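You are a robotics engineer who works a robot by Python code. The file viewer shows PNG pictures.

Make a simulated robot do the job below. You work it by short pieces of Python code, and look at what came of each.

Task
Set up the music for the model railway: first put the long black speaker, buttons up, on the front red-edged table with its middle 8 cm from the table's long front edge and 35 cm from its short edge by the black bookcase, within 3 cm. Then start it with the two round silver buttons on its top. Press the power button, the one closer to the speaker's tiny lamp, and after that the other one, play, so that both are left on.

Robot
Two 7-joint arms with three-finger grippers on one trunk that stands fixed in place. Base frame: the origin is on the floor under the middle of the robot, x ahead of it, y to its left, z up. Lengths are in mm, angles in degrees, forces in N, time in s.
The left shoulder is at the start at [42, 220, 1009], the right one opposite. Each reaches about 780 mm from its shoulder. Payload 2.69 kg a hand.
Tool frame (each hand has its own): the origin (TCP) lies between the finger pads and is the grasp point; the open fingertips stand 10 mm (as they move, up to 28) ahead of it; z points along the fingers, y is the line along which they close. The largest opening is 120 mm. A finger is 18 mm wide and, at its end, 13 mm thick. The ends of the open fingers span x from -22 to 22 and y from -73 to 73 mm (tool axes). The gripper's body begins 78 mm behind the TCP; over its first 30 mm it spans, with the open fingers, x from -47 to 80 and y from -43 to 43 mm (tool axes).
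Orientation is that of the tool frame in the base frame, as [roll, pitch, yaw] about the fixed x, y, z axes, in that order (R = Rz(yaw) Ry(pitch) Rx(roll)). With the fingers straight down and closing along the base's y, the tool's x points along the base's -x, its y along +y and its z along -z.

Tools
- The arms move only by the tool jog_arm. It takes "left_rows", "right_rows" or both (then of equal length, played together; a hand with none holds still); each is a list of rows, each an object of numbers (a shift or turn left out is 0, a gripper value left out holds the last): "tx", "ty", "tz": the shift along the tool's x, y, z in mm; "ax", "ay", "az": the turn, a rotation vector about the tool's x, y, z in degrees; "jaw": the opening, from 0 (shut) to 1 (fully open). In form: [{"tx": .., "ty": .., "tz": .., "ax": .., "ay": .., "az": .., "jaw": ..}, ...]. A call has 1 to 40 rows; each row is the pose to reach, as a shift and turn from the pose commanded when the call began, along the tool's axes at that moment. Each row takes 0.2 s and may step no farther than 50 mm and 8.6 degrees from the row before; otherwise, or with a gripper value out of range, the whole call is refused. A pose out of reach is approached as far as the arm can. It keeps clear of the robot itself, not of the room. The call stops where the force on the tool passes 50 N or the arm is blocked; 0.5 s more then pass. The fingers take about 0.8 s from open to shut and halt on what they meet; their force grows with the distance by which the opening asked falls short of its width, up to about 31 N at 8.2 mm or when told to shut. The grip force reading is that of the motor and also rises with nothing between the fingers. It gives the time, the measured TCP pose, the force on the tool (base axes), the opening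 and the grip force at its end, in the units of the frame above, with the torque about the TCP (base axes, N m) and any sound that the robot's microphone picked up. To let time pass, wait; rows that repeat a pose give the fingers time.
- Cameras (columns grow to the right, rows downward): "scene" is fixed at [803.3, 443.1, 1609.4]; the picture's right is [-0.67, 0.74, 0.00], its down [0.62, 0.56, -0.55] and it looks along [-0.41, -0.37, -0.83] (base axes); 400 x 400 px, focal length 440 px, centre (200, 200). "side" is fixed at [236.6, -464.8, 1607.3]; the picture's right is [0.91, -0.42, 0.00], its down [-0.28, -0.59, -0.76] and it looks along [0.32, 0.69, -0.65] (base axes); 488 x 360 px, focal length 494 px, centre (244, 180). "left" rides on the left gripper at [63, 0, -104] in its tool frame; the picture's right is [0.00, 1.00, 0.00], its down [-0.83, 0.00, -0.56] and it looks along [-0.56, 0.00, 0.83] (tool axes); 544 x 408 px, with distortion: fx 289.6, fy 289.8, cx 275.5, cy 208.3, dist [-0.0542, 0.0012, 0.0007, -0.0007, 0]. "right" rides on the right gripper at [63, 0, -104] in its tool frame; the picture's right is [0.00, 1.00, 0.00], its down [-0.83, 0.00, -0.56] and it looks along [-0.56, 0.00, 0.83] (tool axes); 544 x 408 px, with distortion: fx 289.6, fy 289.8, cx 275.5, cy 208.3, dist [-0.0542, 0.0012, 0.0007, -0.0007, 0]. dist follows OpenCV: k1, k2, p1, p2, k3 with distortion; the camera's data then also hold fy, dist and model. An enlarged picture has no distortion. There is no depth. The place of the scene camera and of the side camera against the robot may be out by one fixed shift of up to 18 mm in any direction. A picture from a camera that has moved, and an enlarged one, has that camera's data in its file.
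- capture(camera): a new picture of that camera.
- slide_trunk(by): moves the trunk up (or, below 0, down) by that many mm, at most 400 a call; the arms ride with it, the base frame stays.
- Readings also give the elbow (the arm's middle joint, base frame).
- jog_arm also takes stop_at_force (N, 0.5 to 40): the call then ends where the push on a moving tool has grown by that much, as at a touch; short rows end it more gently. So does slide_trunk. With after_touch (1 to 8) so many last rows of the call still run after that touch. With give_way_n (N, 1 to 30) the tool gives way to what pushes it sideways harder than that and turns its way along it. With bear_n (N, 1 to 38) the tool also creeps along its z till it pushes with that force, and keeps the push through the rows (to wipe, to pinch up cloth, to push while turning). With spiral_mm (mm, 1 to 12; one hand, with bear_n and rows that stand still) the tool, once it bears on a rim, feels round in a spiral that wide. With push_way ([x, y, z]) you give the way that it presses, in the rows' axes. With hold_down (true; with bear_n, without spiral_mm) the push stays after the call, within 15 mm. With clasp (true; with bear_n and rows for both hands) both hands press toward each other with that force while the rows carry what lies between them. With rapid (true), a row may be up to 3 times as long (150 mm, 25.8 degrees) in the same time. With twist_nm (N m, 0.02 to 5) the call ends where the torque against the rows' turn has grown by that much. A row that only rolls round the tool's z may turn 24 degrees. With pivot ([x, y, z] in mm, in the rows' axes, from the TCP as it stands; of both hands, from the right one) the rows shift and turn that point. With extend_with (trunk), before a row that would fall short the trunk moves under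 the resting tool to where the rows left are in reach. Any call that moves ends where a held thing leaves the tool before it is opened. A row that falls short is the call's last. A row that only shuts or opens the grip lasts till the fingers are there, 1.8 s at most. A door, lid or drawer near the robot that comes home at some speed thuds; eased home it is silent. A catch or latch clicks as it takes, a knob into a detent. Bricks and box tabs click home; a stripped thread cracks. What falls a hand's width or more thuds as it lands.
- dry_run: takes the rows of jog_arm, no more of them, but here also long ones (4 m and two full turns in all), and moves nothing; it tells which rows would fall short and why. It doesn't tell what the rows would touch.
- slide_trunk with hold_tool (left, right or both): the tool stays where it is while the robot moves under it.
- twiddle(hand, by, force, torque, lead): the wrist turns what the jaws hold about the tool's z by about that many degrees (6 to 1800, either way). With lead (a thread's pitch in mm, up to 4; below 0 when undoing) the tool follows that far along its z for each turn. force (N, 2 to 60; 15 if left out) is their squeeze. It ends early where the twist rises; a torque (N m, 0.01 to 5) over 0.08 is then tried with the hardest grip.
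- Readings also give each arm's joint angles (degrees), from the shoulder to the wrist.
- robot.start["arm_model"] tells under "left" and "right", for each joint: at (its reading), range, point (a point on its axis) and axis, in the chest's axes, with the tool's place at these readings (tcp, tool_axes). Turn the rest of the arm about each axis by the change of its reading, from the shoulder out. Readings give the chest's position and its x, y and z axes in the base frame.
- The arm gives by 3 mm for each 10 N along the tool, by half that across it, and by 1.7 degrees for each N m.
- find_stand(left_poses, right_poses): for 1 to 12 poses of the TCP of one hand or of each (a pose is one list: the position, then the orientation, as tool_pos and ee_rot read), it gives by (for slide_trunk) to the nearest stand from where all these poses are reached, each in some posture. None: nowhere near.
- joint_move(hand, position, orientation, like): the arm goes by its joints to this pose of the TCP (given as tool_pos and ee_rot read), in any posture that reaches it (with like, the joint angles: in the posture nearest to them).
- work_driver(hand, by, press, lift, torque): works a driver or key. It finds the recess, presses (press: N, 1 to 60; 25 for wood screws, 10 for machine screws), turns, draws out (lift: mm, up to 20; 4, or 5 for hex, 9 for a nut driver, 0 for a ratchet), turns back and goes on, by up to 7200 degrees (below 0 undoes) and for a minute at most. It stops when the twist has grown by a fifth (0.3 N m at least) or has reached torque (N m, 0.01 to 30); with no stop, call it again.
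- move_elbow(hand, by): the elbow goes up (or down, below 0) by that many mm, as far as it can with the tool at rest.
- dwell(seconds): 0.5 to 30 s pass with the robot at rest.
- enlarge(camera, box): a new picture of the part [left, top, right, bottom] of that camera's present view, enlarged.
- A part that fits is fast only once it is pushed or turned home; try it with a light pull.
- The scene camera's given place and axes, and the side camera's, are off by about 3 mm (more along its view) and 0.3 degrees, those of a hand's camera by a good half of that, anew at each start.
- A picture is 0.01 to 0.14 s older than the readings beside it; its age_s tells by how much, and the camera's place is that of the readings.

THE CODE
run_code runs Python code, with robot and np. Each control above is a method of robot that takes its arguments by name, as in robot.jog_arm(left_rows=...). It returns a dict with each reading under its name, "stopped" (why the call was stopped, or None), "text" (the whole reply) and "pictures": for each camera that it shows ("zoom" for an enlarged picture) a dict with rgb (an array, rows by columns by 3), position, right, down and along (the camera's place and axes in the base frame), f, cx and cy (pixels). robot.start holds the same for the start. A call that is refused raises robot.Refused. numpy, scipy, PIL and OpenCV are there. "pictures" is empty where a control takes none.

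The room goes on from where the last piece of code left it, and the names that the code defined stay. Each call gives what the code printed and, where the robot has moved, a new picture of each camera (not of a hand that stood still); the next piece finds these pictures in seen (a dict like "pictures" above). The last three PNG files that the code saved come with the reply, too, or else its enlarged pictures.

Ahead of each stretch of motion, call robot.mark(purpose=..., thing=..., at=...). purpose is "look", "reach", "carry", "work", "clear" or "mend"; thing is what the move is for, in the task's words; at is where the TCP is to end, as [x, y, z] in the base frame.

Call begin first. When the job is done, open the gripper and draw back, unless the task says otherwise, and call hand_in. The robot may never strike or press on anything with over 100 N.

Request:
begin()

```text
The code runs in /workdir/runs/start0.
clock: 0.0
left_tool_pos: [431.1, 385.2, 1054.9]
left_ee_rot: [-180.0, 0.1, -180.0]
left_force: [0.2, 0.6, 0.3]
left_torque: [-0.03, 0.01, -0.01]
left_opening: 120.2
left_grip_force: 0.0
left_joint angles: [168.3, -3.9, -47.6, 66.4, 26.5, -91.6, -40.4]
left_elbow: [219.2, 220.6, 1240.5]
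right_tool_pos: [360.7, -368.0, 974.1]
right_ee_rot: [180.0, 0.0, -179.9]
right_force: [-0.2, -0.3, 0.2]
right_torque: [0.03, 0.03, -0.03]
right_opening: 119.9
right_grip_force: 0.2
right_joint angles: [154.6, 69.6, 74.3, 101.8, 109.8, 110.9, -146.1]
right_elbow: [141.3, -484.4, 1090.5]
trunk travel left (down, up): [-376.0, 61.0]
chest position: [23.3, -0.3, 1016.5]
chest axes: [[0.928, 0.0004, -0.3725], [-0.0004, 1.0, 0.0], [0.3725, 0.0002, 0.928]]
at 0 s; pictures: scene, right, left, side
```

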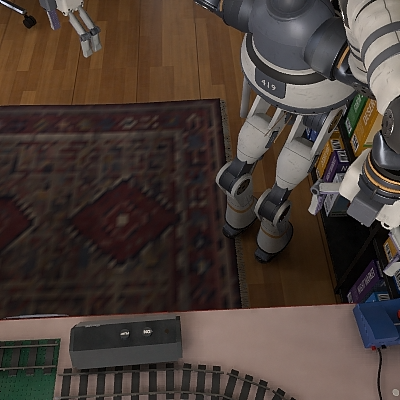

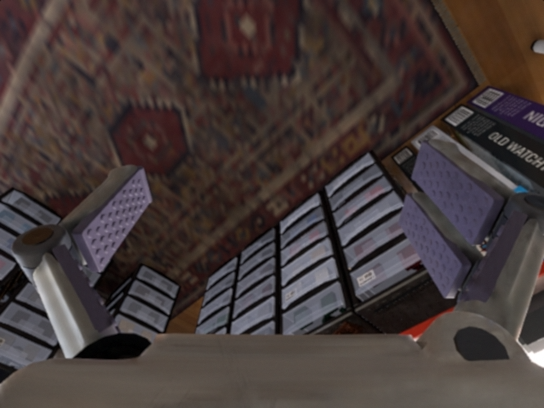

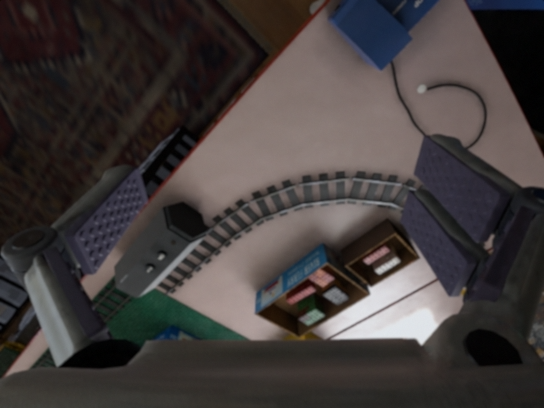

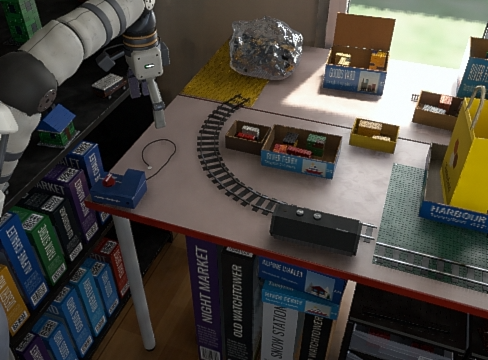

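```python
from PIL import Image
import json
print(robot.start.keys())
for k,v in robot.start['pictures'].items():
    print(k,{a:(b if a!='rgb' else b.shape) for a,b in v.items()})
print(robot.start['arm_model'])
def save(p,name,s=1):
    im=Image.fromarray(p['rgb'])
    if s!=1: im=im.resize((int(im.width*s),int(im.height*s)),Image.LANCZOS)
    im.save(name)
S0=robot.start['pictures']
save(S0['scene'],'a.png',2.5);save(S0['side'],'b.png',2.5);save(S0['left'],'c.png',2.2)
```

```text
dict_keys(['stopped', 'text', 'clock', 'left_tool_pos', 'left_ee_rot', 'left_force', 'left_torque', 'left_opening', 'left_grip_force', 'left_joint angles', 'left_elbow', 'right_tool_pos', 'right_ee_rot', 'right_force', 'right_torque', 'right_opening', 'right_grip_force', 'right_joint angles', 'right_elbow', 'trunk travel left (down, up)', 'chest position', 'chest axes', 'pictures', 'arm_model'])
scene {'position': array([ 803.3,  443.1, 1609.4]), 'right': array([-0.6695,  0.7428,  0.    ]), 'down': array([ 0.6183,  0.5572, -0.5542]), 'along': array([-0.4117, -0.371 , -0.8324]), 'f': 439.9, 'cx': 200.0, 'cy': 200.0, 'age_s': 0.073, 'rgb': (400, 400, 3)}
right {'position': array([ 297.9, -367.9, 1077.4]), 'right': array([-6.7e-03,  1.0e+00, -2.0e-04]), 'down': array([0.8319, 0.0056, 0.5549]), 'along': array([ 0.5548,  0.0036, -0.8319]), 'f': 289.6, 'cx': 275.5, 'cy': 208.3, 'fy': 289.8, 'dist': array([-0.0542,  0.0012,  0.0007, -0.0007,  0.    ]), 'model': 'radial', 'age_s': 0.036, 'rgb': (408, 544, 3)}
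left {'position': array([ 367. ,  386.9, 1160.1]), 'right': array([ 5.3e-03,  1.0e+00, -6.0e-04]), 'down': array([ 0.8317, -0.0041,  0.5553]), 'along': array([ 0.5553, -0.0034, -0.8317]), 'f': 289.6, 'cx': 275.5, 'cy': 208.3, 'fy': 289.8, 'dist': array([-0.0542,  0.0012,  0.0007, -0.0007,  0.    ]), 'model': 'radial', 'age_s': 0.04, 'rgb': (408, 544, 3)}
side {'position': array([ 236.6, -464.8, 1607.3]), 'right': array([ 0.9061, -0.423 ,  0.    ]), 'down': array([-0.2756, -0.5904, -0.7586]), 'along': array([ 0.3209,  0.6874, -0.6515]), 'f': 494.5, 'cx': 244.0, 'cy': 180.0, 'age_s': 0.096, 'rgb': (360, 488, 3)}
{'left': {'at': [168.33, -3.87, -47.57, 66.44, 26.51, -91.59, -40.41], 'range': [[-66.0, 170.0], [-23.0, 147.0], [-147.0, 147.0], [2.0, 144.0], [-164.0, 164.0], [-115.0, 115.0], [-172.0, 172.0]], 'point': [[20.0, 154.2, 0.0], [20.0, 220.2, 0.0], [37.6, 214.3, 85.4], [97.8, 221.4, 282.1], [155.2, 267.1, 335.1], [282.4, 385.5, 391.8], [302.9, 385.5, 340.8]], 'axis': [[0.0, -1.0, 0.0], [-0.9793, 0.0, 0.2022], [-0.2018, 0.0675, -0.9771], [-0.7136, 0.6732, 0.1939], [-0.6956, -0.648, -0.3102], [0.6015, -0.7614, 0.2419], [-0.3734, -0.0003, 0.9277]], 'slides': [False, False, False, False, False, False, False], 'tcp': [364.7, 385.6, 187.3], 'tool_axes': [[-0.9277, -0.0001, -0.3734], [-0.0002, 1.0, 0.0003], [0.3734, 0.0003, -0.9277]]}, 'right': {'at': [154.61, 69.61, 74.32, 101.84, 109.79, 110.89, -146.11], 'range': [[-66.0, 170.0], [-23.0, 147.0], [-147.0, 147.0], [2.0, 144.0], [-164.0, 164.0], [-115.0, 115.0], [-172.0, 172.0]], 'point': [[20.0, -154.2, 0.0], [20.0, -220.2, 0.0], [33.1, -302.1, 27.5], [81.4, -483.7, 111.4], [139.7, -462.9, 177.5], [247.0, -367.8, 290.9], [267.5, -367.8, 239.8]], 'axis': [[0.0, -1.0, 0.0], [0.9034, 0.0, -0.4288], [0.1494, -0.9374, 0.3147], [-0.7612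, 0.0941, 0.6417], [0.5871, 0.5206, 0.62], [-0.5171, 0.8304, -0.2076], [0.3725, 0.0, -0.928]], 'slides': [False, False, False, False, False, False, False], 'tcp': [329.1, -367.8, 86.3], 'tool_axes': [[-0.928, 0.0004, -0.3725], [0.0003, 1.0, 0.0002], [0.3725, 0.0, -0.928]]}}
at 0 s; pictures: a.png, b.png, c.png
```

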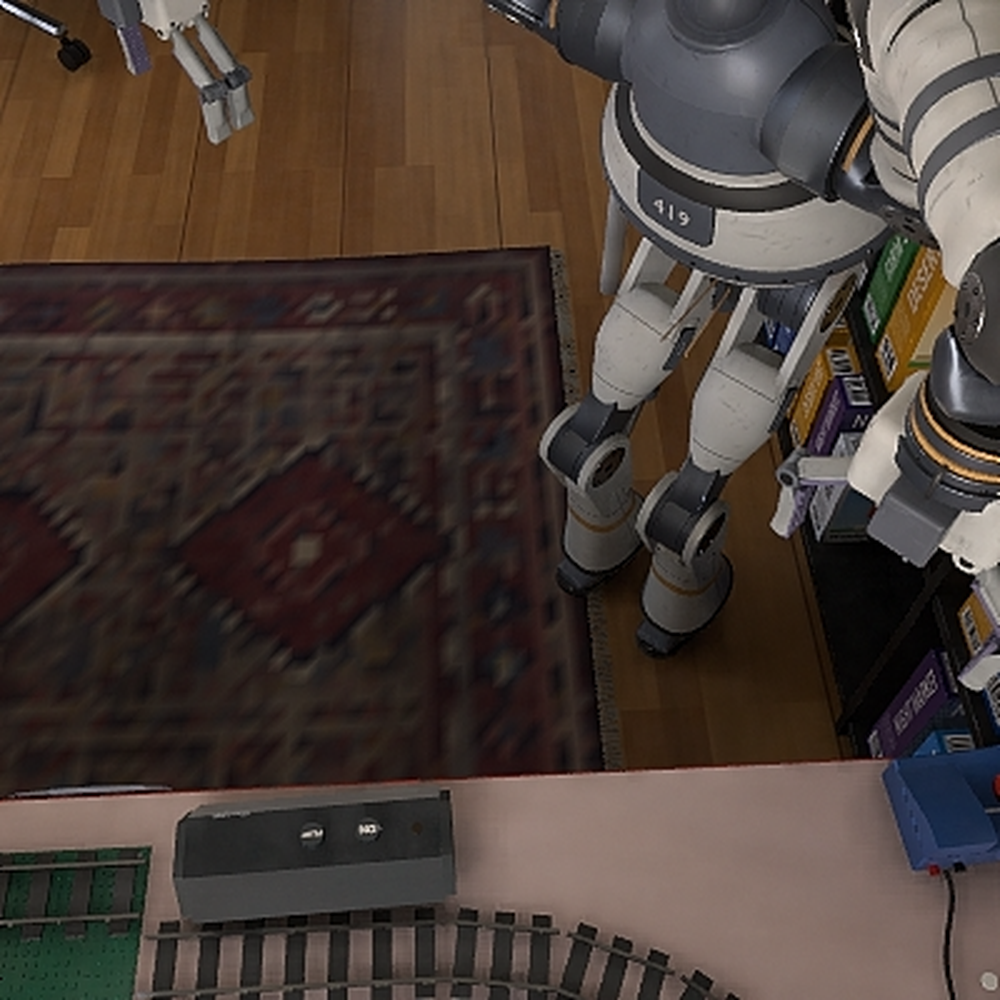

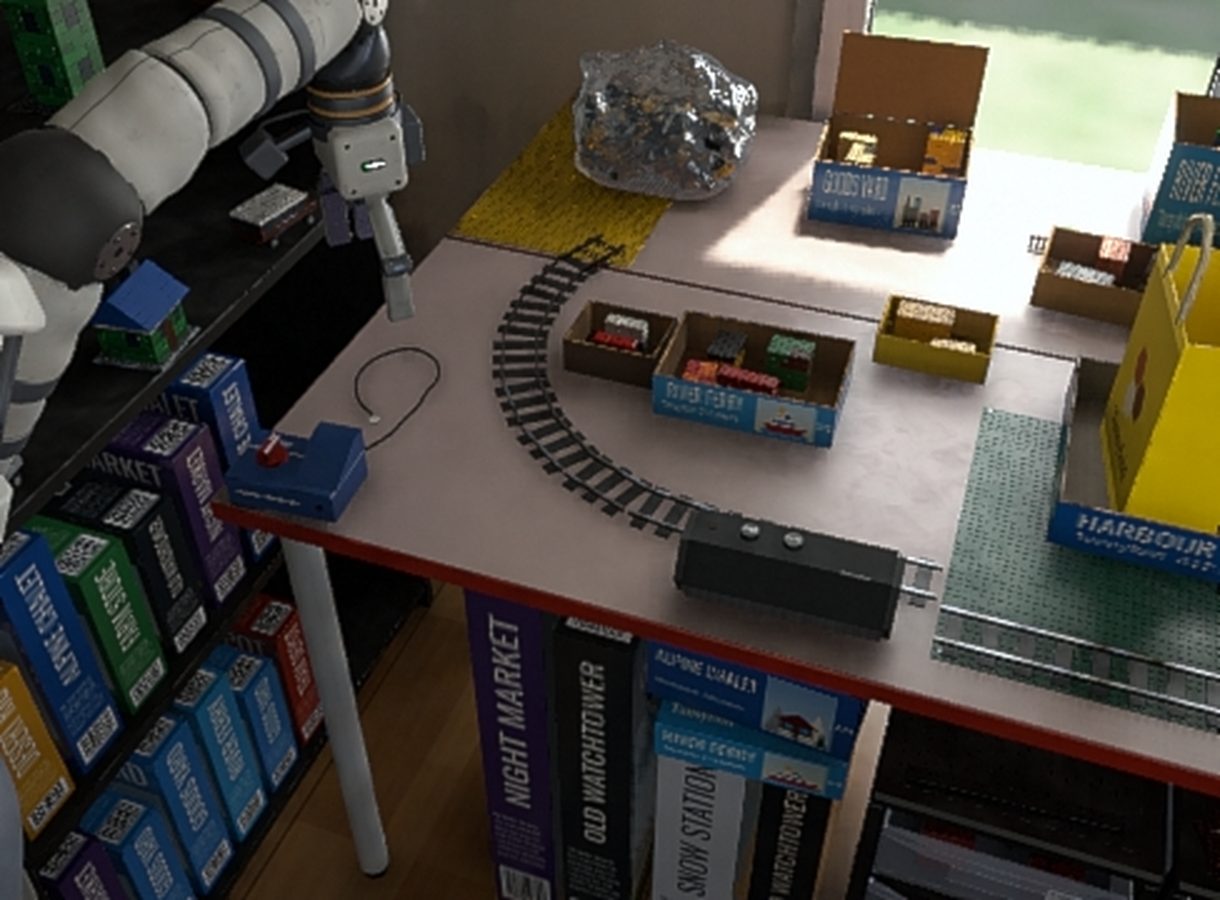

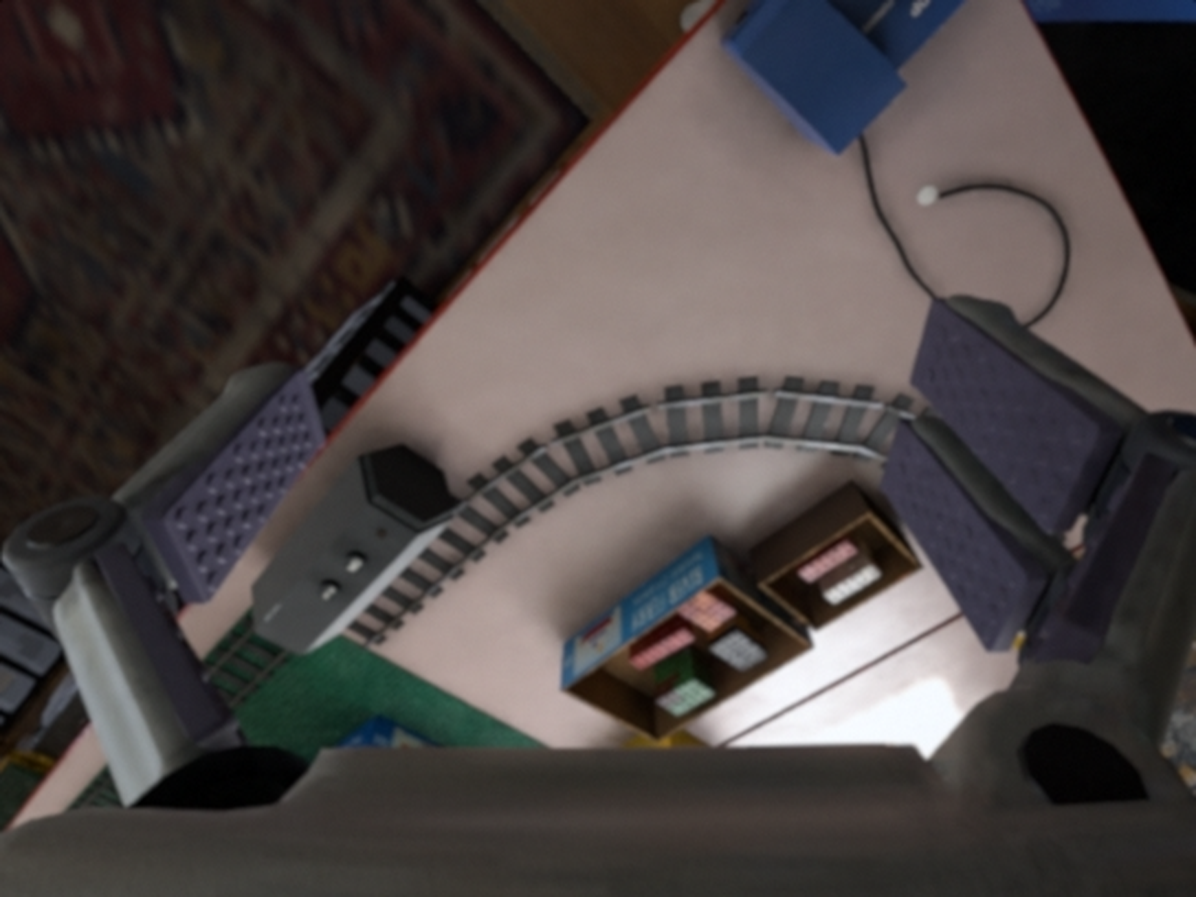

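```python
Z={}
def zoom(cam,box,name):
    r=robot.enlarge(camera=cam,box=box)
    p=r['pictures']['zoom']; Z[name]=p
    save(p,name+'.png')
    print(name,{a:(b if a!='rgb' else b.shape) for a,b in p.items()})
    return p
zoom('scene',[60,285,190,385],'z1')
zoom('side',[258,180,378,275],'z2')
zoom('left',[100,185,230,310],'z3')
```

```text
z1 {'position': array([ 803.3,  443.1, 1609.4]), 'right': array([-0.6695,  0.7428,  0.    ]), 'down': array([ 0.6183,  0.5572, -0.5542]), 'along': array([-0.4117, -0.371 , -0.8324]), 'f': 1353.7, 'cx': 430.8, 'cy': -215.4, 'age_s': 0.073, 'rgb': (400, 400, 3)}
z2 {'position': array([ 236.6, -464.8, 1607.3]), 'right': array([ 0.9061, -0.423 ,  0.    ]), 'down': array([-0.2756, -0.5904, -0.7586]), 'along': array([ 0.3209,  0.6874, -0.6515]), 'f': 1874.1, 'cx': -36.4, 'cy': 0.0, 'age_s': 0.096, 'rgb': (360, 488, 3)}
z3 {'position': array([ 367. ,  386.9, 1160.1]), 'right': array([ 5.3e-03,  1.0e+00, -6.0e-04]), 'down': array([ 0.8317, -0.0041,  0.5553]), 'along': array([ 0.5553, -0.0034, -0.8317]), 'f': 925.4, 'cx': 632.5, 'cy': 76.1, 'age_s': 0.04, 'rgb': (410, 544, 3)}
at 0 s; pictures: z1.png, z2.png, z3.png
```

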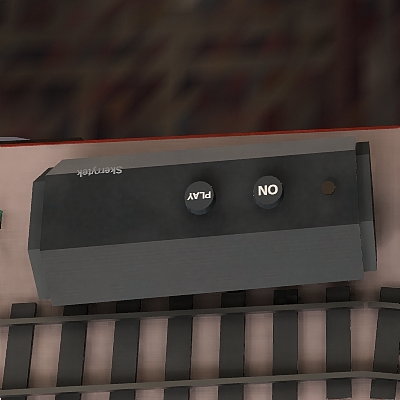

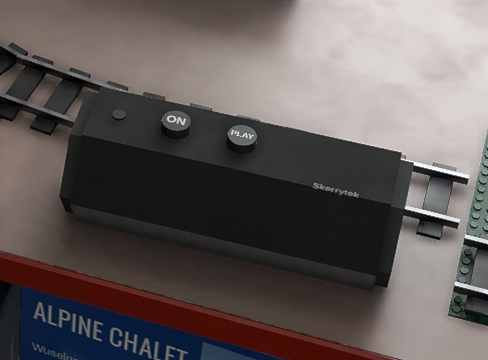

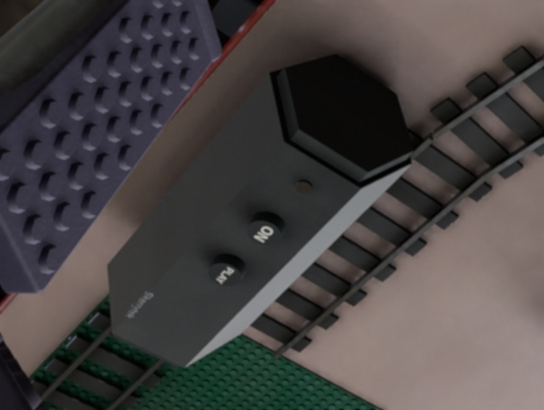

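```python
import cv2
def ray(p,uv):
    u,v=uv
    if 'dist' in p and p.get('dist') is not None:
        K=np.array([[p['f'],0,p['cx']],[0,p.get('fy',p['f']),p['cy']],[0,0,1]])
        x,y=cv2.undistortPoints(np.array([[[u,v]]],float),K,np.array(p['dist'],float))[0,0]
    else:
        x=(u-p['cx'])/p['f'];y=(v-p['cy'])/p.get('fy',p['f'])
    d=x*np.array(p['right'])+y*np.array(p['down'])+np.array(p['along'])
    return np.array(p['position'],float),d/np.linalg.norm(d)
def tri(obs):
    A=np.zeros((3,3));b=np.zeros(3);rs=[ray(p,uv) for p,uv in obs]
    for o,d in rs:
        M=np.eye(3)-np.outer(d,d);A+=M;b+=M@o
    X=np.linalg.solve(A,b)
    return X,[np.round((np.eye(3)-np.outer(d,d))@(X-o),1) for o,d in rs]
def onz(p,uv,z):
    o,d=ray(p,uv);return o+d*(z-o[2])/d[2]
def proj(p,X):
    X=np.array(X,float)-p['position']
    c=np.array([X@p['right'],X@p['down'],X@p['along']])
    if 'dist' in p and p.get('dist') is not None:
        K=np.array([[p['f'],0,p['cx']],[0,p.get('fy',p['f']),p['cy']],[0,0,1]])
        return cv2.projectPoints(c[None],np.zeros(3),np.zeros(3),K,np.array(p['dist'],float))[0][0,0]
    return np.array([p['cx']+p['f']*c[0]/c[2],p['cy']+p['f']*c[1]/c[2]])
np.set_printoptions(precision=1,suppress=True)
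pts={'on':[(267.5,190),(176,120),(263.5,234)],'play':[(199.5,195.5),(242,134),(225,275)],'lamp':[(328.5,187),(119,114),(304,185)]}
for k,v in pts.items():
    ob=list(zip([Z['z1'],Z['z2'],Z['z3']],v))
    print(k,tri(ob))
    print('  ',tri(ob[:2]),tri(ob[1:]),tri([ob[0],ob[2]]))
zoom('side',[70,140,190,230],'z4')
zoom('left',[280,0,544,200],'z5')
zoom('scene',[300,280,400,380],'z6')
```

```text
on (array([687.8, 207.2, 823.5]), [array([-0.5, -4.3,  1.3]), array([-2.4, -0.3, -1.6]), array([2.9, 4.5, 0.3])])
   (array([690. , 210.6, 822.6]), [array([ 1.6, -1. ,  0.1]), array([-1.6,  1. , -0.1])]) (array([685.9, 204. , 826.5]), [array([-2.4, -0.6, -1.9]), array([2.4, 0.6, 1.9])]) (array([686.9, 206.3, 820.7]), [array([-1. , -4.3,  1.4]), array([ 1. ,  4.3, -1.4])])
play (array([716.8, 180.4, 823.3]), [array([-0.3, -4. ,  1.3]), array([-2.8, -0.2, -1.9]), array([3.1, 4.2, 0.6])])
   (array([719. , 183.4, 822.9]), [array([ 1.9, -1.2,  0.2]), array([-1.9,  1.2, -0.2])]) (array([715.3, 177.5, 825.8]), [array([-2.5, -0.7, -2.2]), array([2.5, 0.7, 2.2])]) (array([715.7, 179.5, 820.4]), [array([-1. , -3.9,  1.4]), array([ 1. ,  3.9, -1.4])])
lamp (array([661.9, 230.9, 817.7]), [array([-0.4, -4.3,  1.2]), array([-2.9, -0.3, -1.9]), array([3.3, 4.6, 0.7])])
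   (array([664.3, 234.3, 817.4]), [array([ 1.8, -1.1, -0. ]), array([-1.8,  1.1,  0. ])]) (array([660.2, 227.6, 820.8]), [array([-2.9, -0.7, -2.1]), array([2.9, 0.7, 2.1])]) (array([660.8, 229.9, 814.2]), [array([-0.9, -4.4,  1.3]), array([ 0.9,  4.4, -1.3])])
z4 {'position': array([ 236.6, -464.8, 1607.3]), 'right': array([ 0.9, -0.4,  0. ]), 'down': array([-0.3, -0.6, -0.8]), 'along': array([ 0.3,  0.7, -0.7]), 'f': 1978.2, 'cx': 700.0, 'cy': 160.0, 'age_s': 0.096, 'rgb': (360, 488, 3)}
z5 {'position': array([ 367. ,  386.9, 1160.1]), 'right': array([ 0.,  1., -0.]), 'down': array([ 0.8, -0. ,  0.6]), 'along': array([ 0.6, -0. , -0.8]), 'f': 537.9, 'cx': -6.4, 'cy': 424.9, 'age_s': 0.04, 'rgb': (410, 544, 3)}
z6 {'position': array([ 803.3,  443.1, 1609.4]), 'right': array([-0.7,  0.7,  0. ]), 'down': array([ 0.6,  0.6, -0.6]), 'along': array([-0.4, -0.4, -0.8]), 'f': 1759.7, 'cx': -400.0, 'cy': -320.0, 'age_s': 0.073, 'rgb': (400, 400, 3)}
at 0 s; pictures: z4.png, z5.png, z6.png
```

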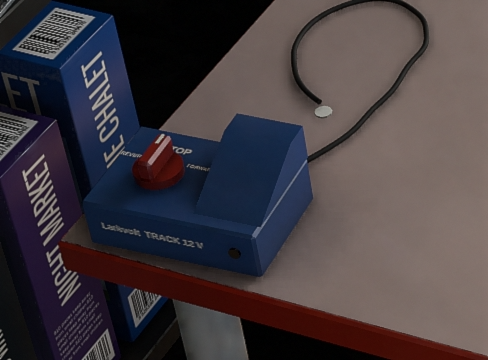

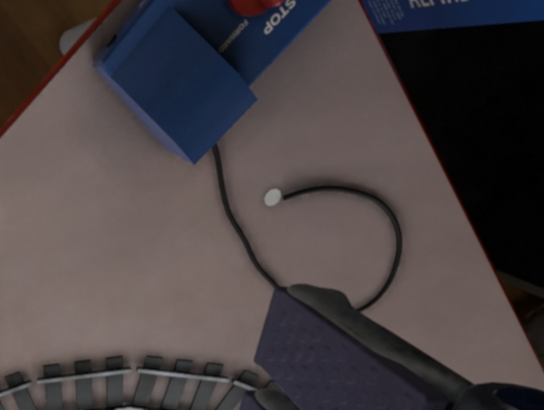

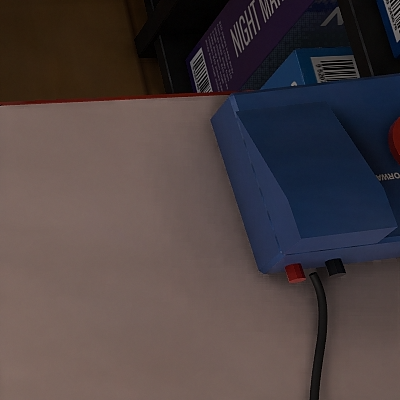

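```python
print(tri([(Z['z4'],(323,111.5)),(Z['z5'],(273,197)),(S0['scene'],(988/2.5,981/2.5))]))
print(tri([(Z['z4'],(323,111.5)),(S0['scene'],(988/2.5,981/2.5))]))
zoom('side',[115,20,195,135],'z7')
zoom('scene',[300,160,400,290],'z8')
zoom('scene',[30,0,110,70],'z9')
```

```text
(array([448.7, 600.9, 740.1]), [array([ 0.5, -2.6, -3.1]), array([-0. ,  8.3,  4. ]), array([-0.4, -5.7, -0.9])])
(array([448.9, 606.7, 740.6]), [array([ 0.1, -0. , -0. ]), array([-0.1,  0. ,  0. ])])
z7 {'position': array([ 236.6, -464.8, 1607.3]), 'right': array([ 0.9, -0.4,  0. ]), 'down': array([-0.3, -0.6, -0.8]), 'along': array([ 0.3,  0.7, -0.7]), 'f': 1548.1, 'cx': 522.6, 'cy': 500.9, 'age_s': 0.096, 'rgb': (360, 488, 3)}
z8 {'position': array([ 803.3,  443.1, 1609.4]), 'right': array([-0.7,  0.7,  0. ]), 'down': array([ 0.6,  0.6, -0.6]), 'along': array([-0.4, -0.4, -0.8]), 'f': 1353.7, 'cx': -215.4, 'cy': 123.1, 'age_s': 0.073, 'rgb': (400, 400, 3)}
z9 {'position': array([ 803.3,  443.1, 1609.4]), 'right': array([-0.7,  0.7,  0. ]), 'down': array([ 0.6,  0.6, -0.6]), 'along': array([-0.4, -0.4, -0.8]), 'f': 2199.7, 'cx': 850.0, 'cy': 1000.0, 'age_s': 0.073, 'rgb': (400, 400, 3)}
at 0 s; pictures: z7.png, z8.png, z9.png
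```

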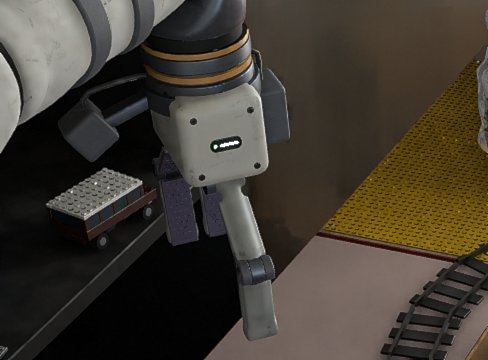

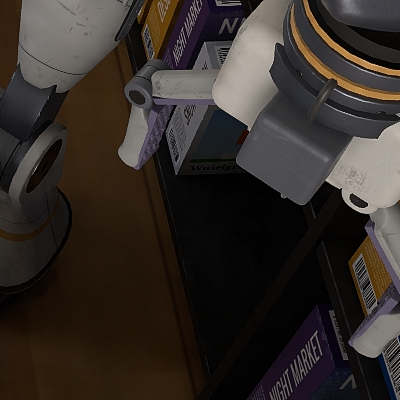

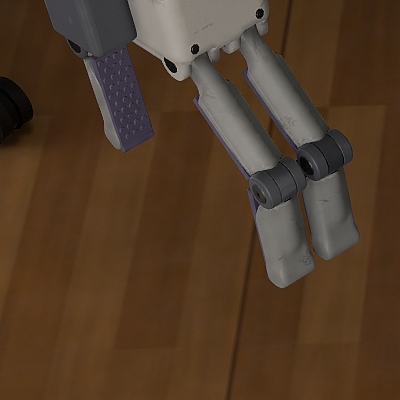

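```python
from PIL import ImageDraw
from scipy.spatial.transform import Rotation as Ro
def overlay(p,Xs,name,s=2,lines=[]):
    im=Image.fromarray(p['rgb']);im=im.resize((im.width*s,im.height*s),Image.LANCZOS);d=ImageDraw.Draw(im)
    for X in Xs:
        u,v=proj(p,X)*s
        d.ellipse([u-2,v-2,u+2,v+2],fill=(0,255,0))
    for L in lines:
        d.line([tuple(proj(p,X)*s) for X in L],fill=(255,255,0))
    im.save(name)
def tips(T):
    T=np.array(T);o=[]
    for x in(-9,9):
        for y in(-60,-73):o.append(T+[x,y,-10])
    for x in(-22,-4,4,22):
        for y in(60,73):o.append(T+[x,y,-10])
    return o
overlay(Z['z7'],tips(robot.start['left_tool_pos']),'a.png')
overlay(Z['z8'],tips(robot.start['left_tool_pos']),'b.png')
overlay(Z['z9'],tips(robot.start['right_tool_pos']),'c.png')
```

```text
at 0 s; pictures: a.png, b.png, c.png
```

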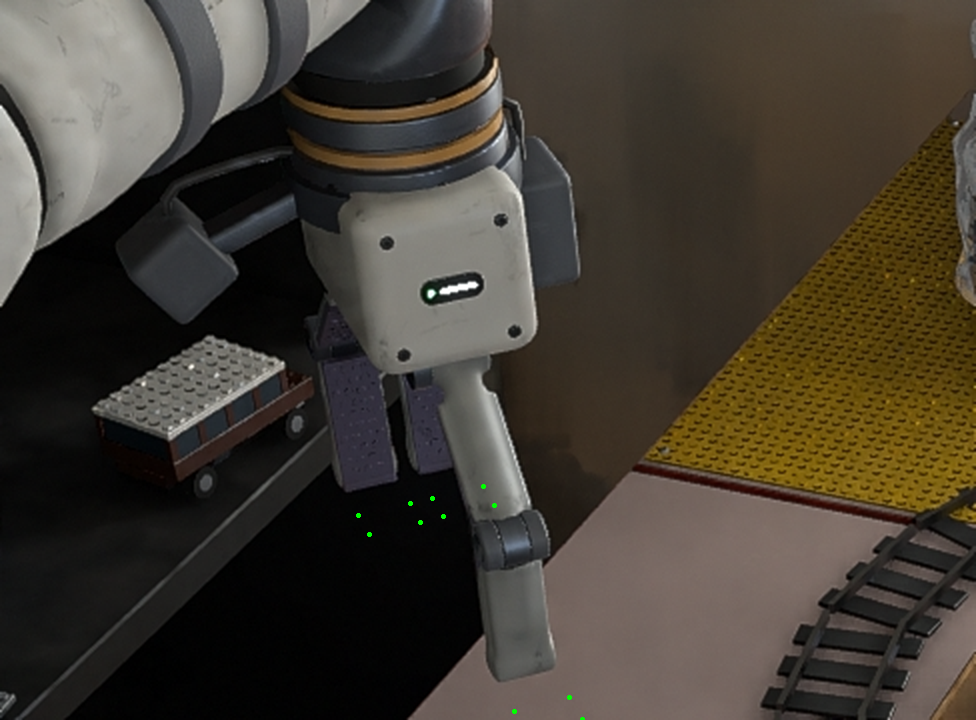

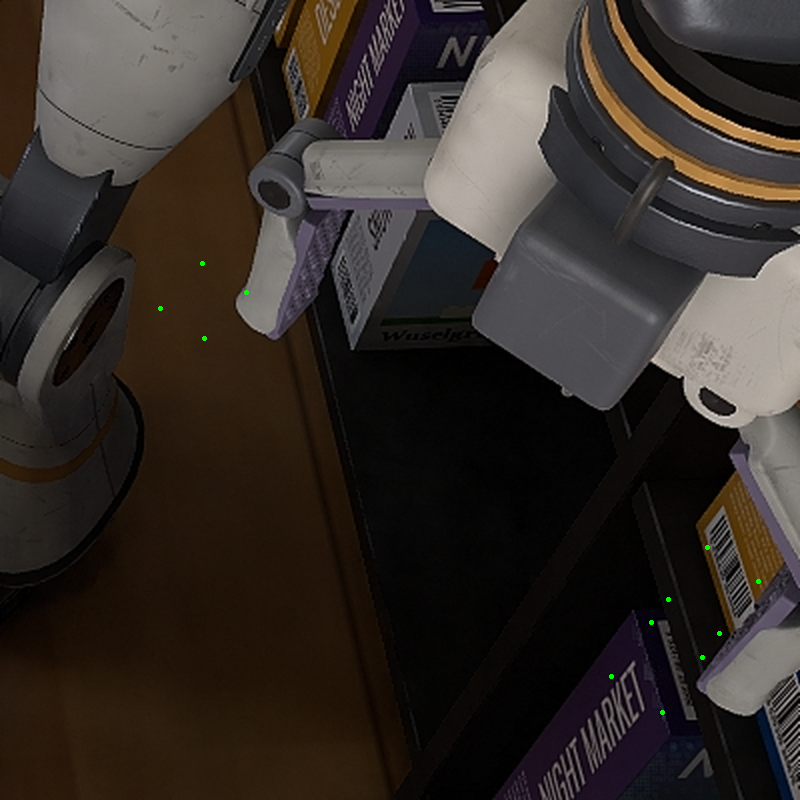

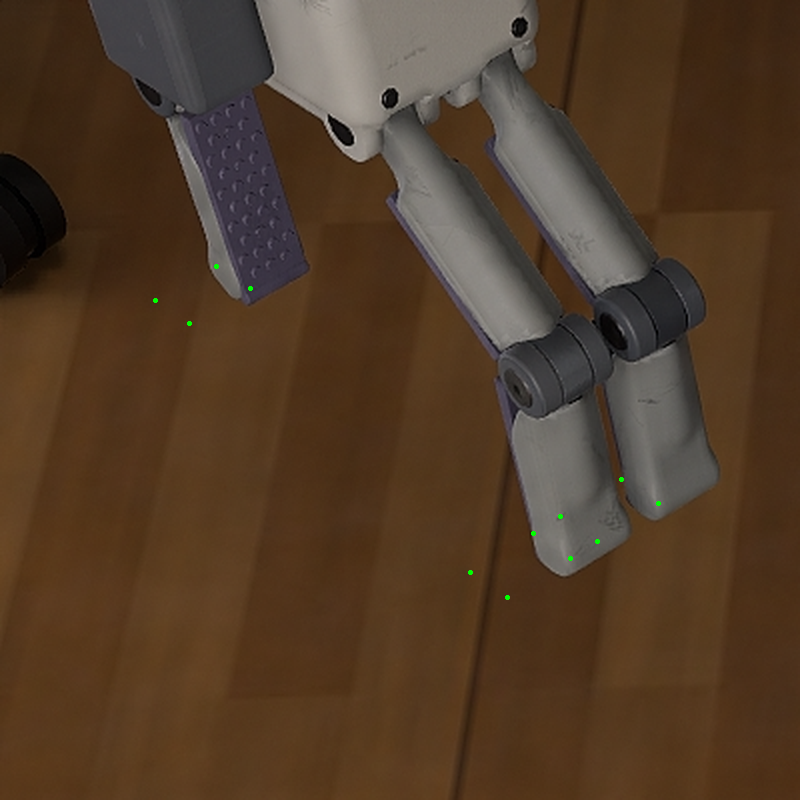

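```python
from scipy.optimize import least_squares
TL=np.array(robot.start['left_tool_pos']);TR=np.array(robot.start['right_tool_pos'])
known=[('side',Z['z7'],TL+[-22,60,-10],(345/2,491/2)),('side',Z['z7'],TL+[-4,60,-10],(396/2,480/2)),('side',Z['z7'],TL+[4,60,-10],(421/2,473/2)),
('scene',Z['z8'],TL+[9,-60,-10],(274/2,339/2)),('scene',Z['z8'],TL+[-9,-60,-10],(316/2,294/2)),('scene',Z['z8'],TL+[22,60,-10],(699/2,688/2)),
('scene',Z['z9'],TR+[9,-60,-10],(249/2,303/2)),('scene',Z['z9'],TR+[-9,-60,-10],(309/2,269/2))]
shared=[list(zip(['scene','side','left'],[Z['z1'],Z['z2'],Z['z3']],v)) for v in pts.values()]
shared.append([('side',Z['z4'],(323,111.5)),('left',Z['z5'],(273,197)),('scene',S0['scene'],(988/2.5,981/2.5))])
def corr(p,cam,x):
    i={'scene':0,'side':1,'left':2}[cam]
    q=dict(p);d=x[3+6*i:6+6*i]+(x[:3] if i<2 else 0);R=Ro.from_rotvec(np.radians(x[6+6*i:9+6*i])).as_matrix()
    q['position']=np.array(p['position'])+d
    for k in('right','down','along'):q[k]=R@np.array(p[k])
    return q
def res(x):
    r=[]
    for cam,p,X,uv in known:
        o,d=ray(corr(p,cam,x),uv);r+=list(np.cross(d,X-o)/1.2)
    for j,ob in enumerate(shared):
        X=x[21+3*j:24+3*j]
        for cam,p,uv in ob:
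            o,d=ray(corr(p,cam,x),uv);r+=list(np.cross(d,X-o)/0.8)
    r+=list(x[:3]/12)
    for i in range(3):
        s=1 if i<2 else .55
        r+=list(x[3+6*i:6+6*i]/(2*s));r+=list(x[6+6*i:9+6*i]/(.2*s))
    return np.array(r)
x0=np.concatenate([np.zeros(21)]+[tri([(p,uv) for c,p,uv in ob])[0] for ob in shared])
sol=least_squares(res,x0);xc=sol.x
np.set_printoptions(precision=2,suppress=True)
print(xc[:3],xc[3:21].reshape(3,6),xc[21:].reshape(-1,3),sol.cost)
zt=xc[-1]
C=lambda p,c:corr(p,c,xc)
for z in(zt-2,):
    print('corner',onz(C(Z['z4'],'side'),(61,241),z))
    print('front side',[onz(C(Z['z4'],'side'),uv,z) for uv in[(260,288),(487,342)]],onz(C(S0['side'],'side'),(1219/2.5,768/2.5),z))
    print('front scene',[onz(C(Z['z6'],'scene'),uv,z) for uv in[(0,105),(220,95)]],[onz(C(Z['z1'],'scene'),uv,z) for uv in[(0,146),(399,128)]])
    print('front left',[onz(C(Z['z5'],'left'),uv,z) for uv in[(0,137),(121,0)]])
    print('short left',[onz(C(Z['z5'],'left'),uv,z) for uv in[(359,0),(543,370)]])
    print('short side',[onz(C(Z['z4'],'side'),uv,z) for uv in[(274,0),(162,128)]],onz(C(Z['z7'],'side'),(634/2,472/2),z))
```

```text
[  6.26 -13.8   -6.31] [[ 0.77 -1.11  0.88  0.13  0.    0.12]
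 [-0.59  0.73 -1.05 -0.14  0.11  0.11]
 [ 0.71 -0.41 -0.76 -0.03 -0.02 -0.02]] [[695.23 196.48 811.96]
 [724.39 169.46 812.19]
 [669.1  220.37 805.75]
 [451.54 595.18 727.34]] 6.43021806841625
corner [260.23 542.08 725.34]
front side [array([365.18, 445.58, 725.34]), array([478.38, 341.08, 725.34])] [ 957.45 -141.49  725.34]
front scene [array([433.51, 367.87, 725.34]), array([352.45, 449.31, 725.34])] [array([781.12,  19.45, 725.34]), array([594.96, 206.64, 725.34])]
front left [array([410.23, 390.35, 725.34]), array([333.59, 467.1 , 725.34])]
short left [array([334.45, 618.13, 725.34]), array([600.21, 883.14, 725.34])]
short side [array([456.82, 740.29, 725.34]), array([346.08, 627.6 , 725.34])] [651.18 930.02 725.34]
at 0 s; pictures: none, as the robot has not moved
```

```python
C0=np.array([259,542,0.]);U=np.array([1,-1,0])/2**.5;N=np.array([1,1,0])/2**.5
def W(s,t,z):return C0+s*U+t*N+[0,0,z]
def ST(X):X=np.array(X)-C0;return np.array([X@U,X@N,X[2]])
zoom('left',[155,195,215,245],'z10')
zoom('side',[262,195,312,245],'z11')
zoom('side',[322,210,372,260],'z12')
for k in('z10','z11','z12'):
    im=(255*(Z[k]['rgb']/255.)**.55).astype(np.uint8);Image.fromarray(im).resize((im.shape[1]*2,im.shape[0]*2),Image.LANCZOS).save(k+'.png')
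```

```text
z10 {'position': array([ 367. ,  386.9, 1160.1]), 'right': array([ 0.01,  1.  , -0.  ]), 'down': array([ 0.83, -0.  ,  0.56]), 'along': array([ 0.56, -0.  , -0.83]), 'f': 2352.9, 'cx': 1012.3, 'cy': 108.9, 'age_s': 0.04, 'rgb': (410, 544, 3)}
z11 {'position': array([ 236.6, -464.8, 1607.3]), 'right': array([ 0.91, -0.42,  0.  ]), 'down': array([-0.28, -0.59, -0.76]), 'along': array([ 0.32,  0.69, -0.65]), 'f': 3560.7, 'cx': -65.6, 'cy': -108.0, 'age_s': 0.096, 'rgb': (360, 488, 3)}
z12 {'position': array([ 236.6, -464.8, 1607.3]), 'right': array([ 0.91, -0.42,  0.  ]), 'down': array([-0.28, -0.59, -0.76]), 'along': array([ 0.32,  0.69, -0.65]), 'f': 3560.7, 'cx': -497.6, 'cy': -216.0, 'age_s': 0.096, 'rgb': (360, 488, 3)}
at 0 s; pictures: z10.png, z11.png, z12.png
```

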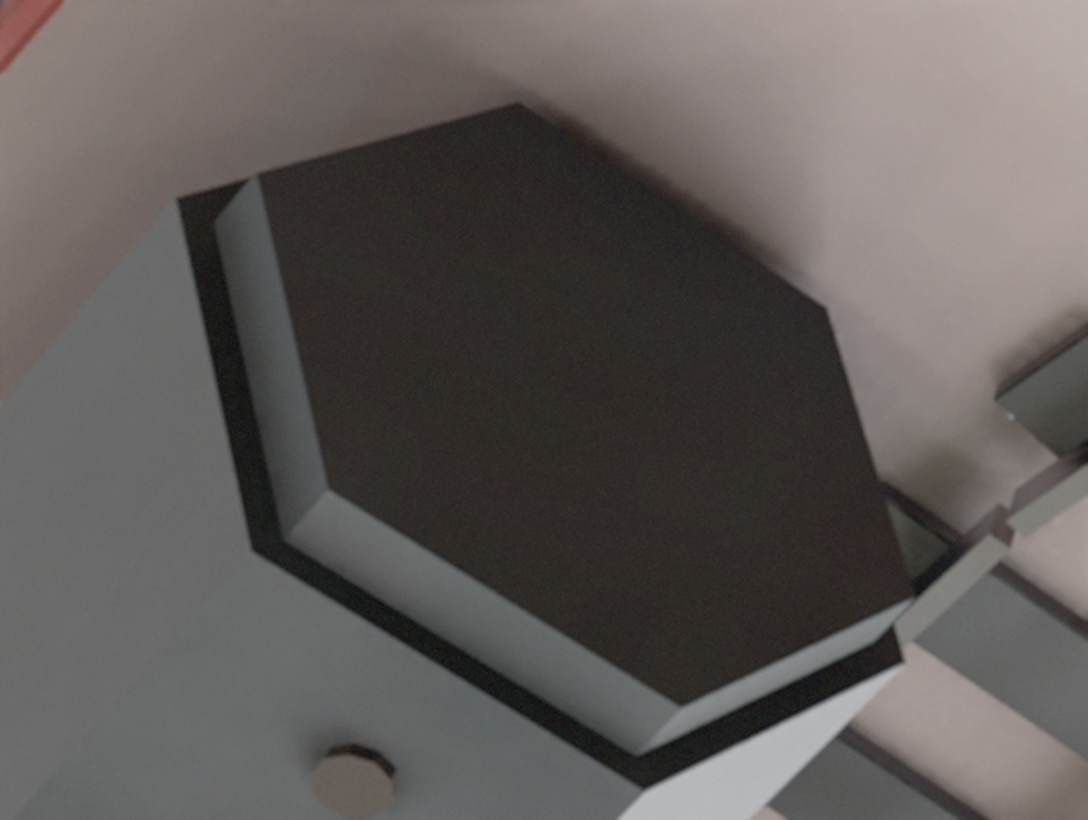

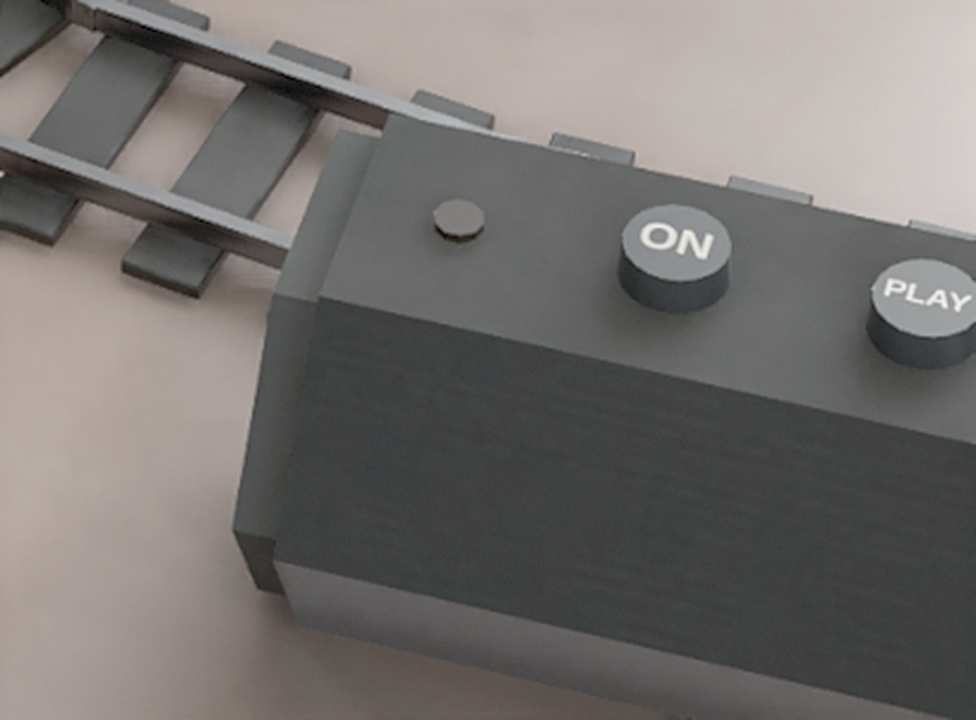

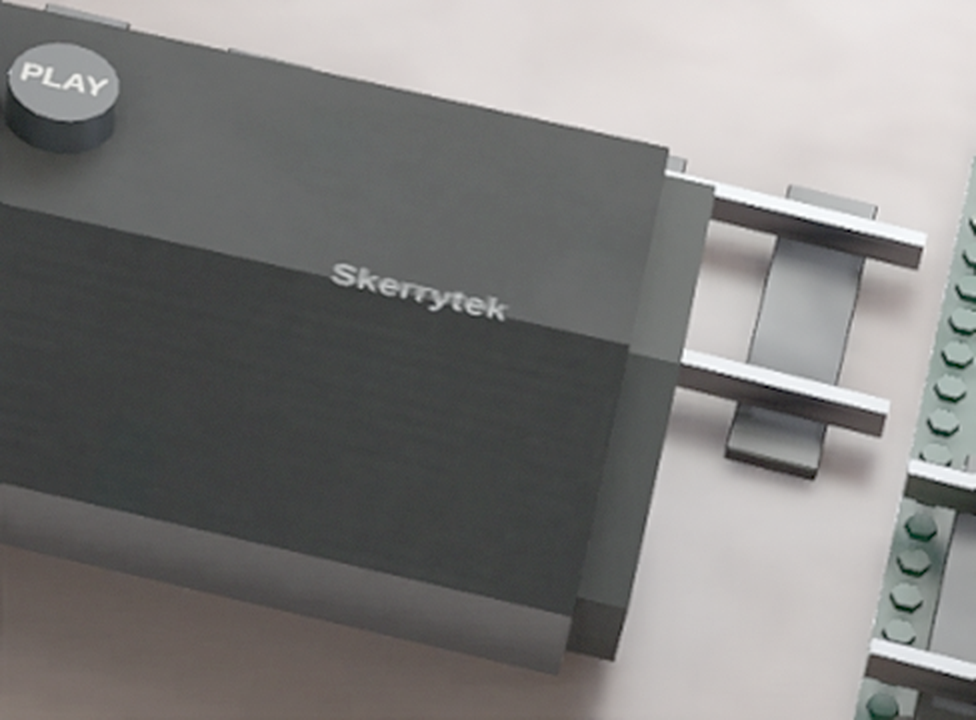

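```python
# end (-1 lamp end), lateral (-1 front), level (1 top,0 mid,-1 bottom)
ob=[('left','z10',(-1,-1,0),(177/2,199/2)),('left','z10',(-1,-1,1),(252/2,549/2)),('left','z10',(-1,1,1),(645/2,790/2)),('left','z10',(-1,1,0),(905/2,661/2)),
('side','z11',(-1,1,1),(389/2,114/2)),('side','z11',(-1,-1,1),(320/2,296/2)),('side','z11',(-1,-1,0),(273/2,558/2)),('side','z11',(-1,-1,-1),(296/2,622/2)),
('side','z12',(1,1,1),(669/2,149/2)),('side','z12',(1,-1,1),(629/2,345/2)),('side','z12',(1,-1,0),(570/2,616/2)),('side','z12',(1,-1,-1),(558/2,675/2)),
('scene','z1',(-1,-1,1),(356,153)),('scene','z1',(-1,1,1),(359.5,223)),('scene','z1',(-1,1,0),(363,279)),('scene','z1',(1,1,1),(40,250)),('scene','z1',(1,1,0),(53,306)),
('left','z3',(1,1,1),(186,367)),('left','z3',(1,-1,1),(112,332)),('left','z3',(1,-1,0),(108,265))]
def spt(q,k):
    s,t,yaw,L,wt,wm,zb,h=q;e,l,v=k
    a=np.radians(yaw);ax=U*np.cos(a)+N*np.sin(a);la=-U*np.sin(a)+N*np.cos(a)
    return W(s,t,zb+h/2+v*h/2)+ax*e*L/2+la*l*(wm if v==0 else wt)/2
def r2(q):
    r=[]
    for cam,n,k,uv in ob:
        o,d=ray(C(Z[n],cam),uv);r+=list(np.cross(d,spt(q,k)-o))
    return np.array(r)
s2=least_squares(r2,[592,66,0,200,45,90,725,80],loss='soft_l1');q=s2.x;print(q,np.linalg.norm(r2(q).reshape(-1,3),axis=1))
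for X in xc[21:].reshape(-1,3):print(ST(X))
def top(p,z,name,sc=1.4):
    ss,tt=np.meshgrid(np.arange(-30,800,1/sc),np.arange(350,-40,-1/sc))
    X=C0+ss[...,None]*U+tt[...,None]*N+[0,0,z]-p['position']
    c=np.stack([X@p['right'],X@p['down'],X@p['along']],-1);x=c[...,0]/c[...,2];y=c[...,1]/c[...,2]
    if 'dist' in p:
        k1,k2,p1,p2,_=p['dist'];r=x*x+y*y;f=1+k1*r+k2*r*r
        x,y=x*f+2*p1*x*y+p2*(r+2*x*x),y*f+p1*(r+2*y*y)+2*p2*x*y
    im=cv2.remap(p['rgb'],(p['cx']+p['f']*x-.5).astype('f4'),(p['cy']+p.get('fy',p['f'])*y-.5).astype('f4'),cv2.INTER_CUBIC)
    im=Image.fromarray(im);d=ImageDraw.Draw(im);P=lambda s,t:((s+30)*sc,(350-t)*sc)
    d.line([P(0,350),P(0,0),P(800,0)],fill=(0,255,0));d.line([P(240,35),P(460,35),P(460,125),P(240,125),P(240,35)],fill=(255,255,0))
    im.save(name)
top(C(S0['side'],'side'),725,'a.png');top(C(S0['scene'],'scene'),725,'b.png');top(C(S0['left'],'left'),725,'c.png')
```

```text
[592.84  65.49   2.05 184.51  43.94  88.12 728.24  76.16] [0.3  0.16 0.2  0.1  0.41 0.43 0.22 0.56 0.34 0.16 0.11 0.34 2.15 0.48
 0.37 0.62 0.68 0.95 0.91 0.92]
[552.78  64.14 811.96]
[592.51  65.65 812.19]
[517.41  62.56 805.75]
[ 98.54 173.75 727.34]
at 0 s; pictures: a.png, b.png, c.png
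```

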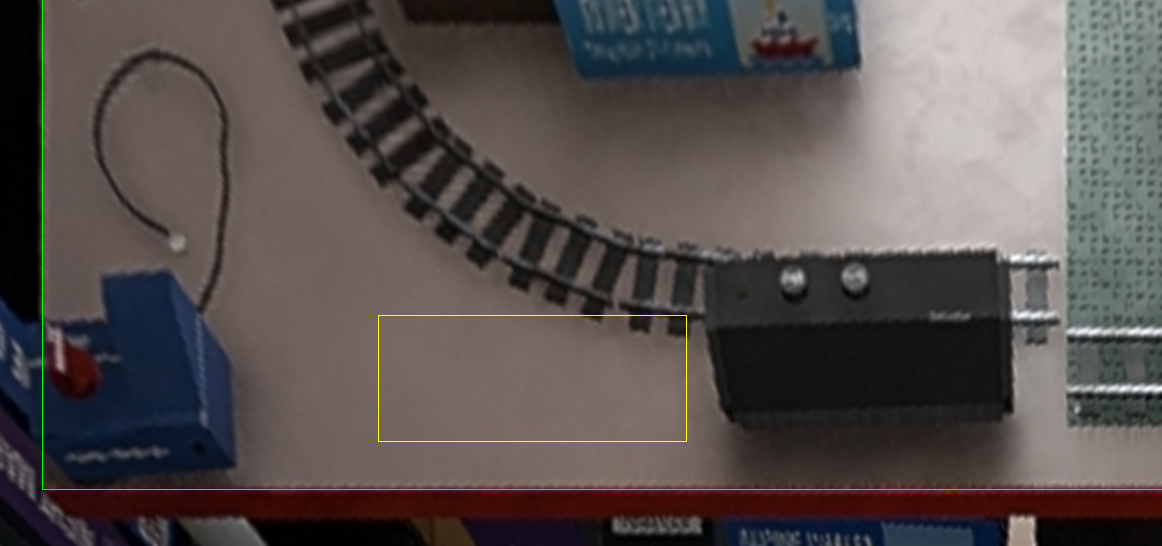

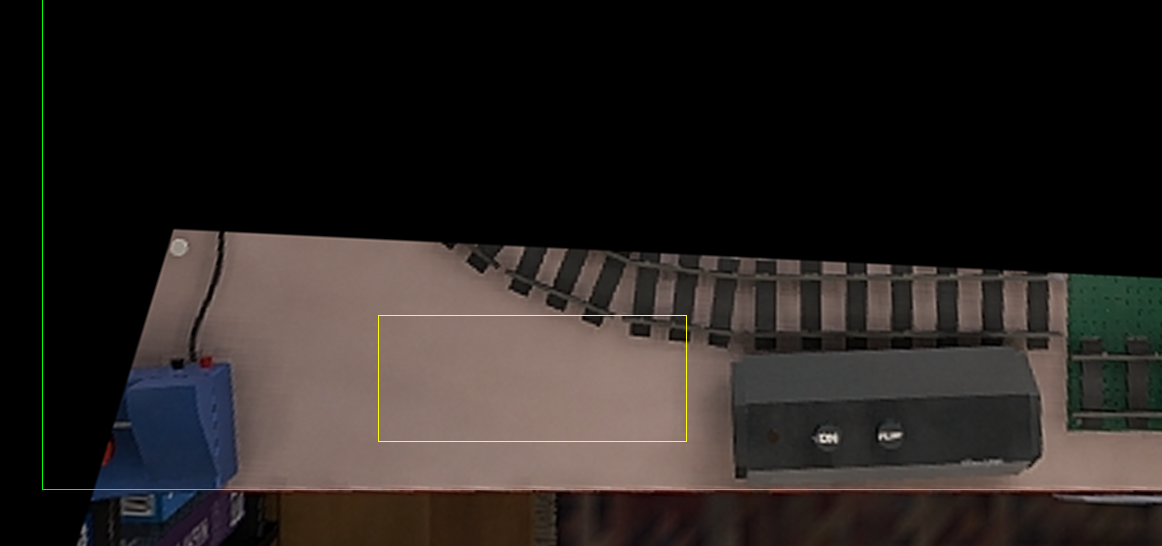

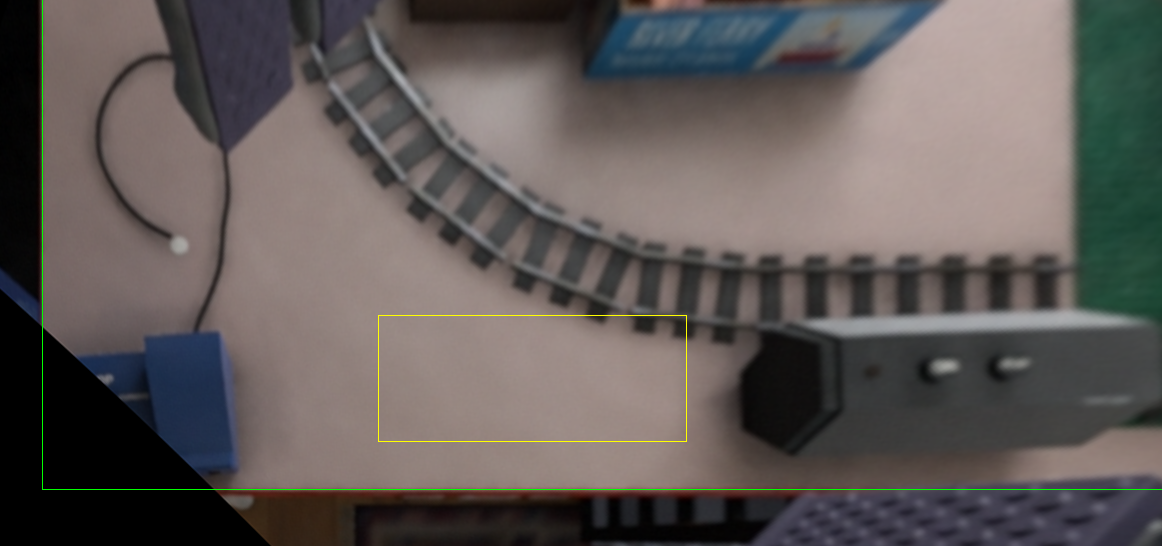

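```python
G=W(q[0],q[1],768);P=W(350,79,768);print(G,P)
def pose(X,yaw,tilt=0):
    R=Ro.from_euler('xyz',[180,0,yaw],degrees=True)*Ro.from_euler('y',tilt,degrees=True)
    return list(map(float,X))+list(map(float,R.as_euler('xyz',degrees=True)))
for tilt in(0,-10,-20,-30):
    ps=[pose(G+[0,0,100],137,tilt),pose(G,137,tilt),pose(P,135,tilt),pose(P+[0,0,120],135,tilt)]
    print(tilt,Ro.from_euler('xyz',ps[0][3:],degrees=True).as_matrix()[:,2],robot.find_stand(left_poses=ps)['text'])
print(robot.find_stand(left_poses=[pose(P,135),pose(P+[0,0,120],135)])['text'])
```

```text
[724.51 169.11 768.  ] [562.35 350.37 768.  ]
0 [ 0.  0. -1.] by: None
-10 [ 0.13 -0.12 -0.98] by: None
-20 [ 0.25 -0.23 -0.94] by: None
-30 [ 0.37 -0.34 -0.87] by: None
by: None
at 0 s; pictures: scene, side
```

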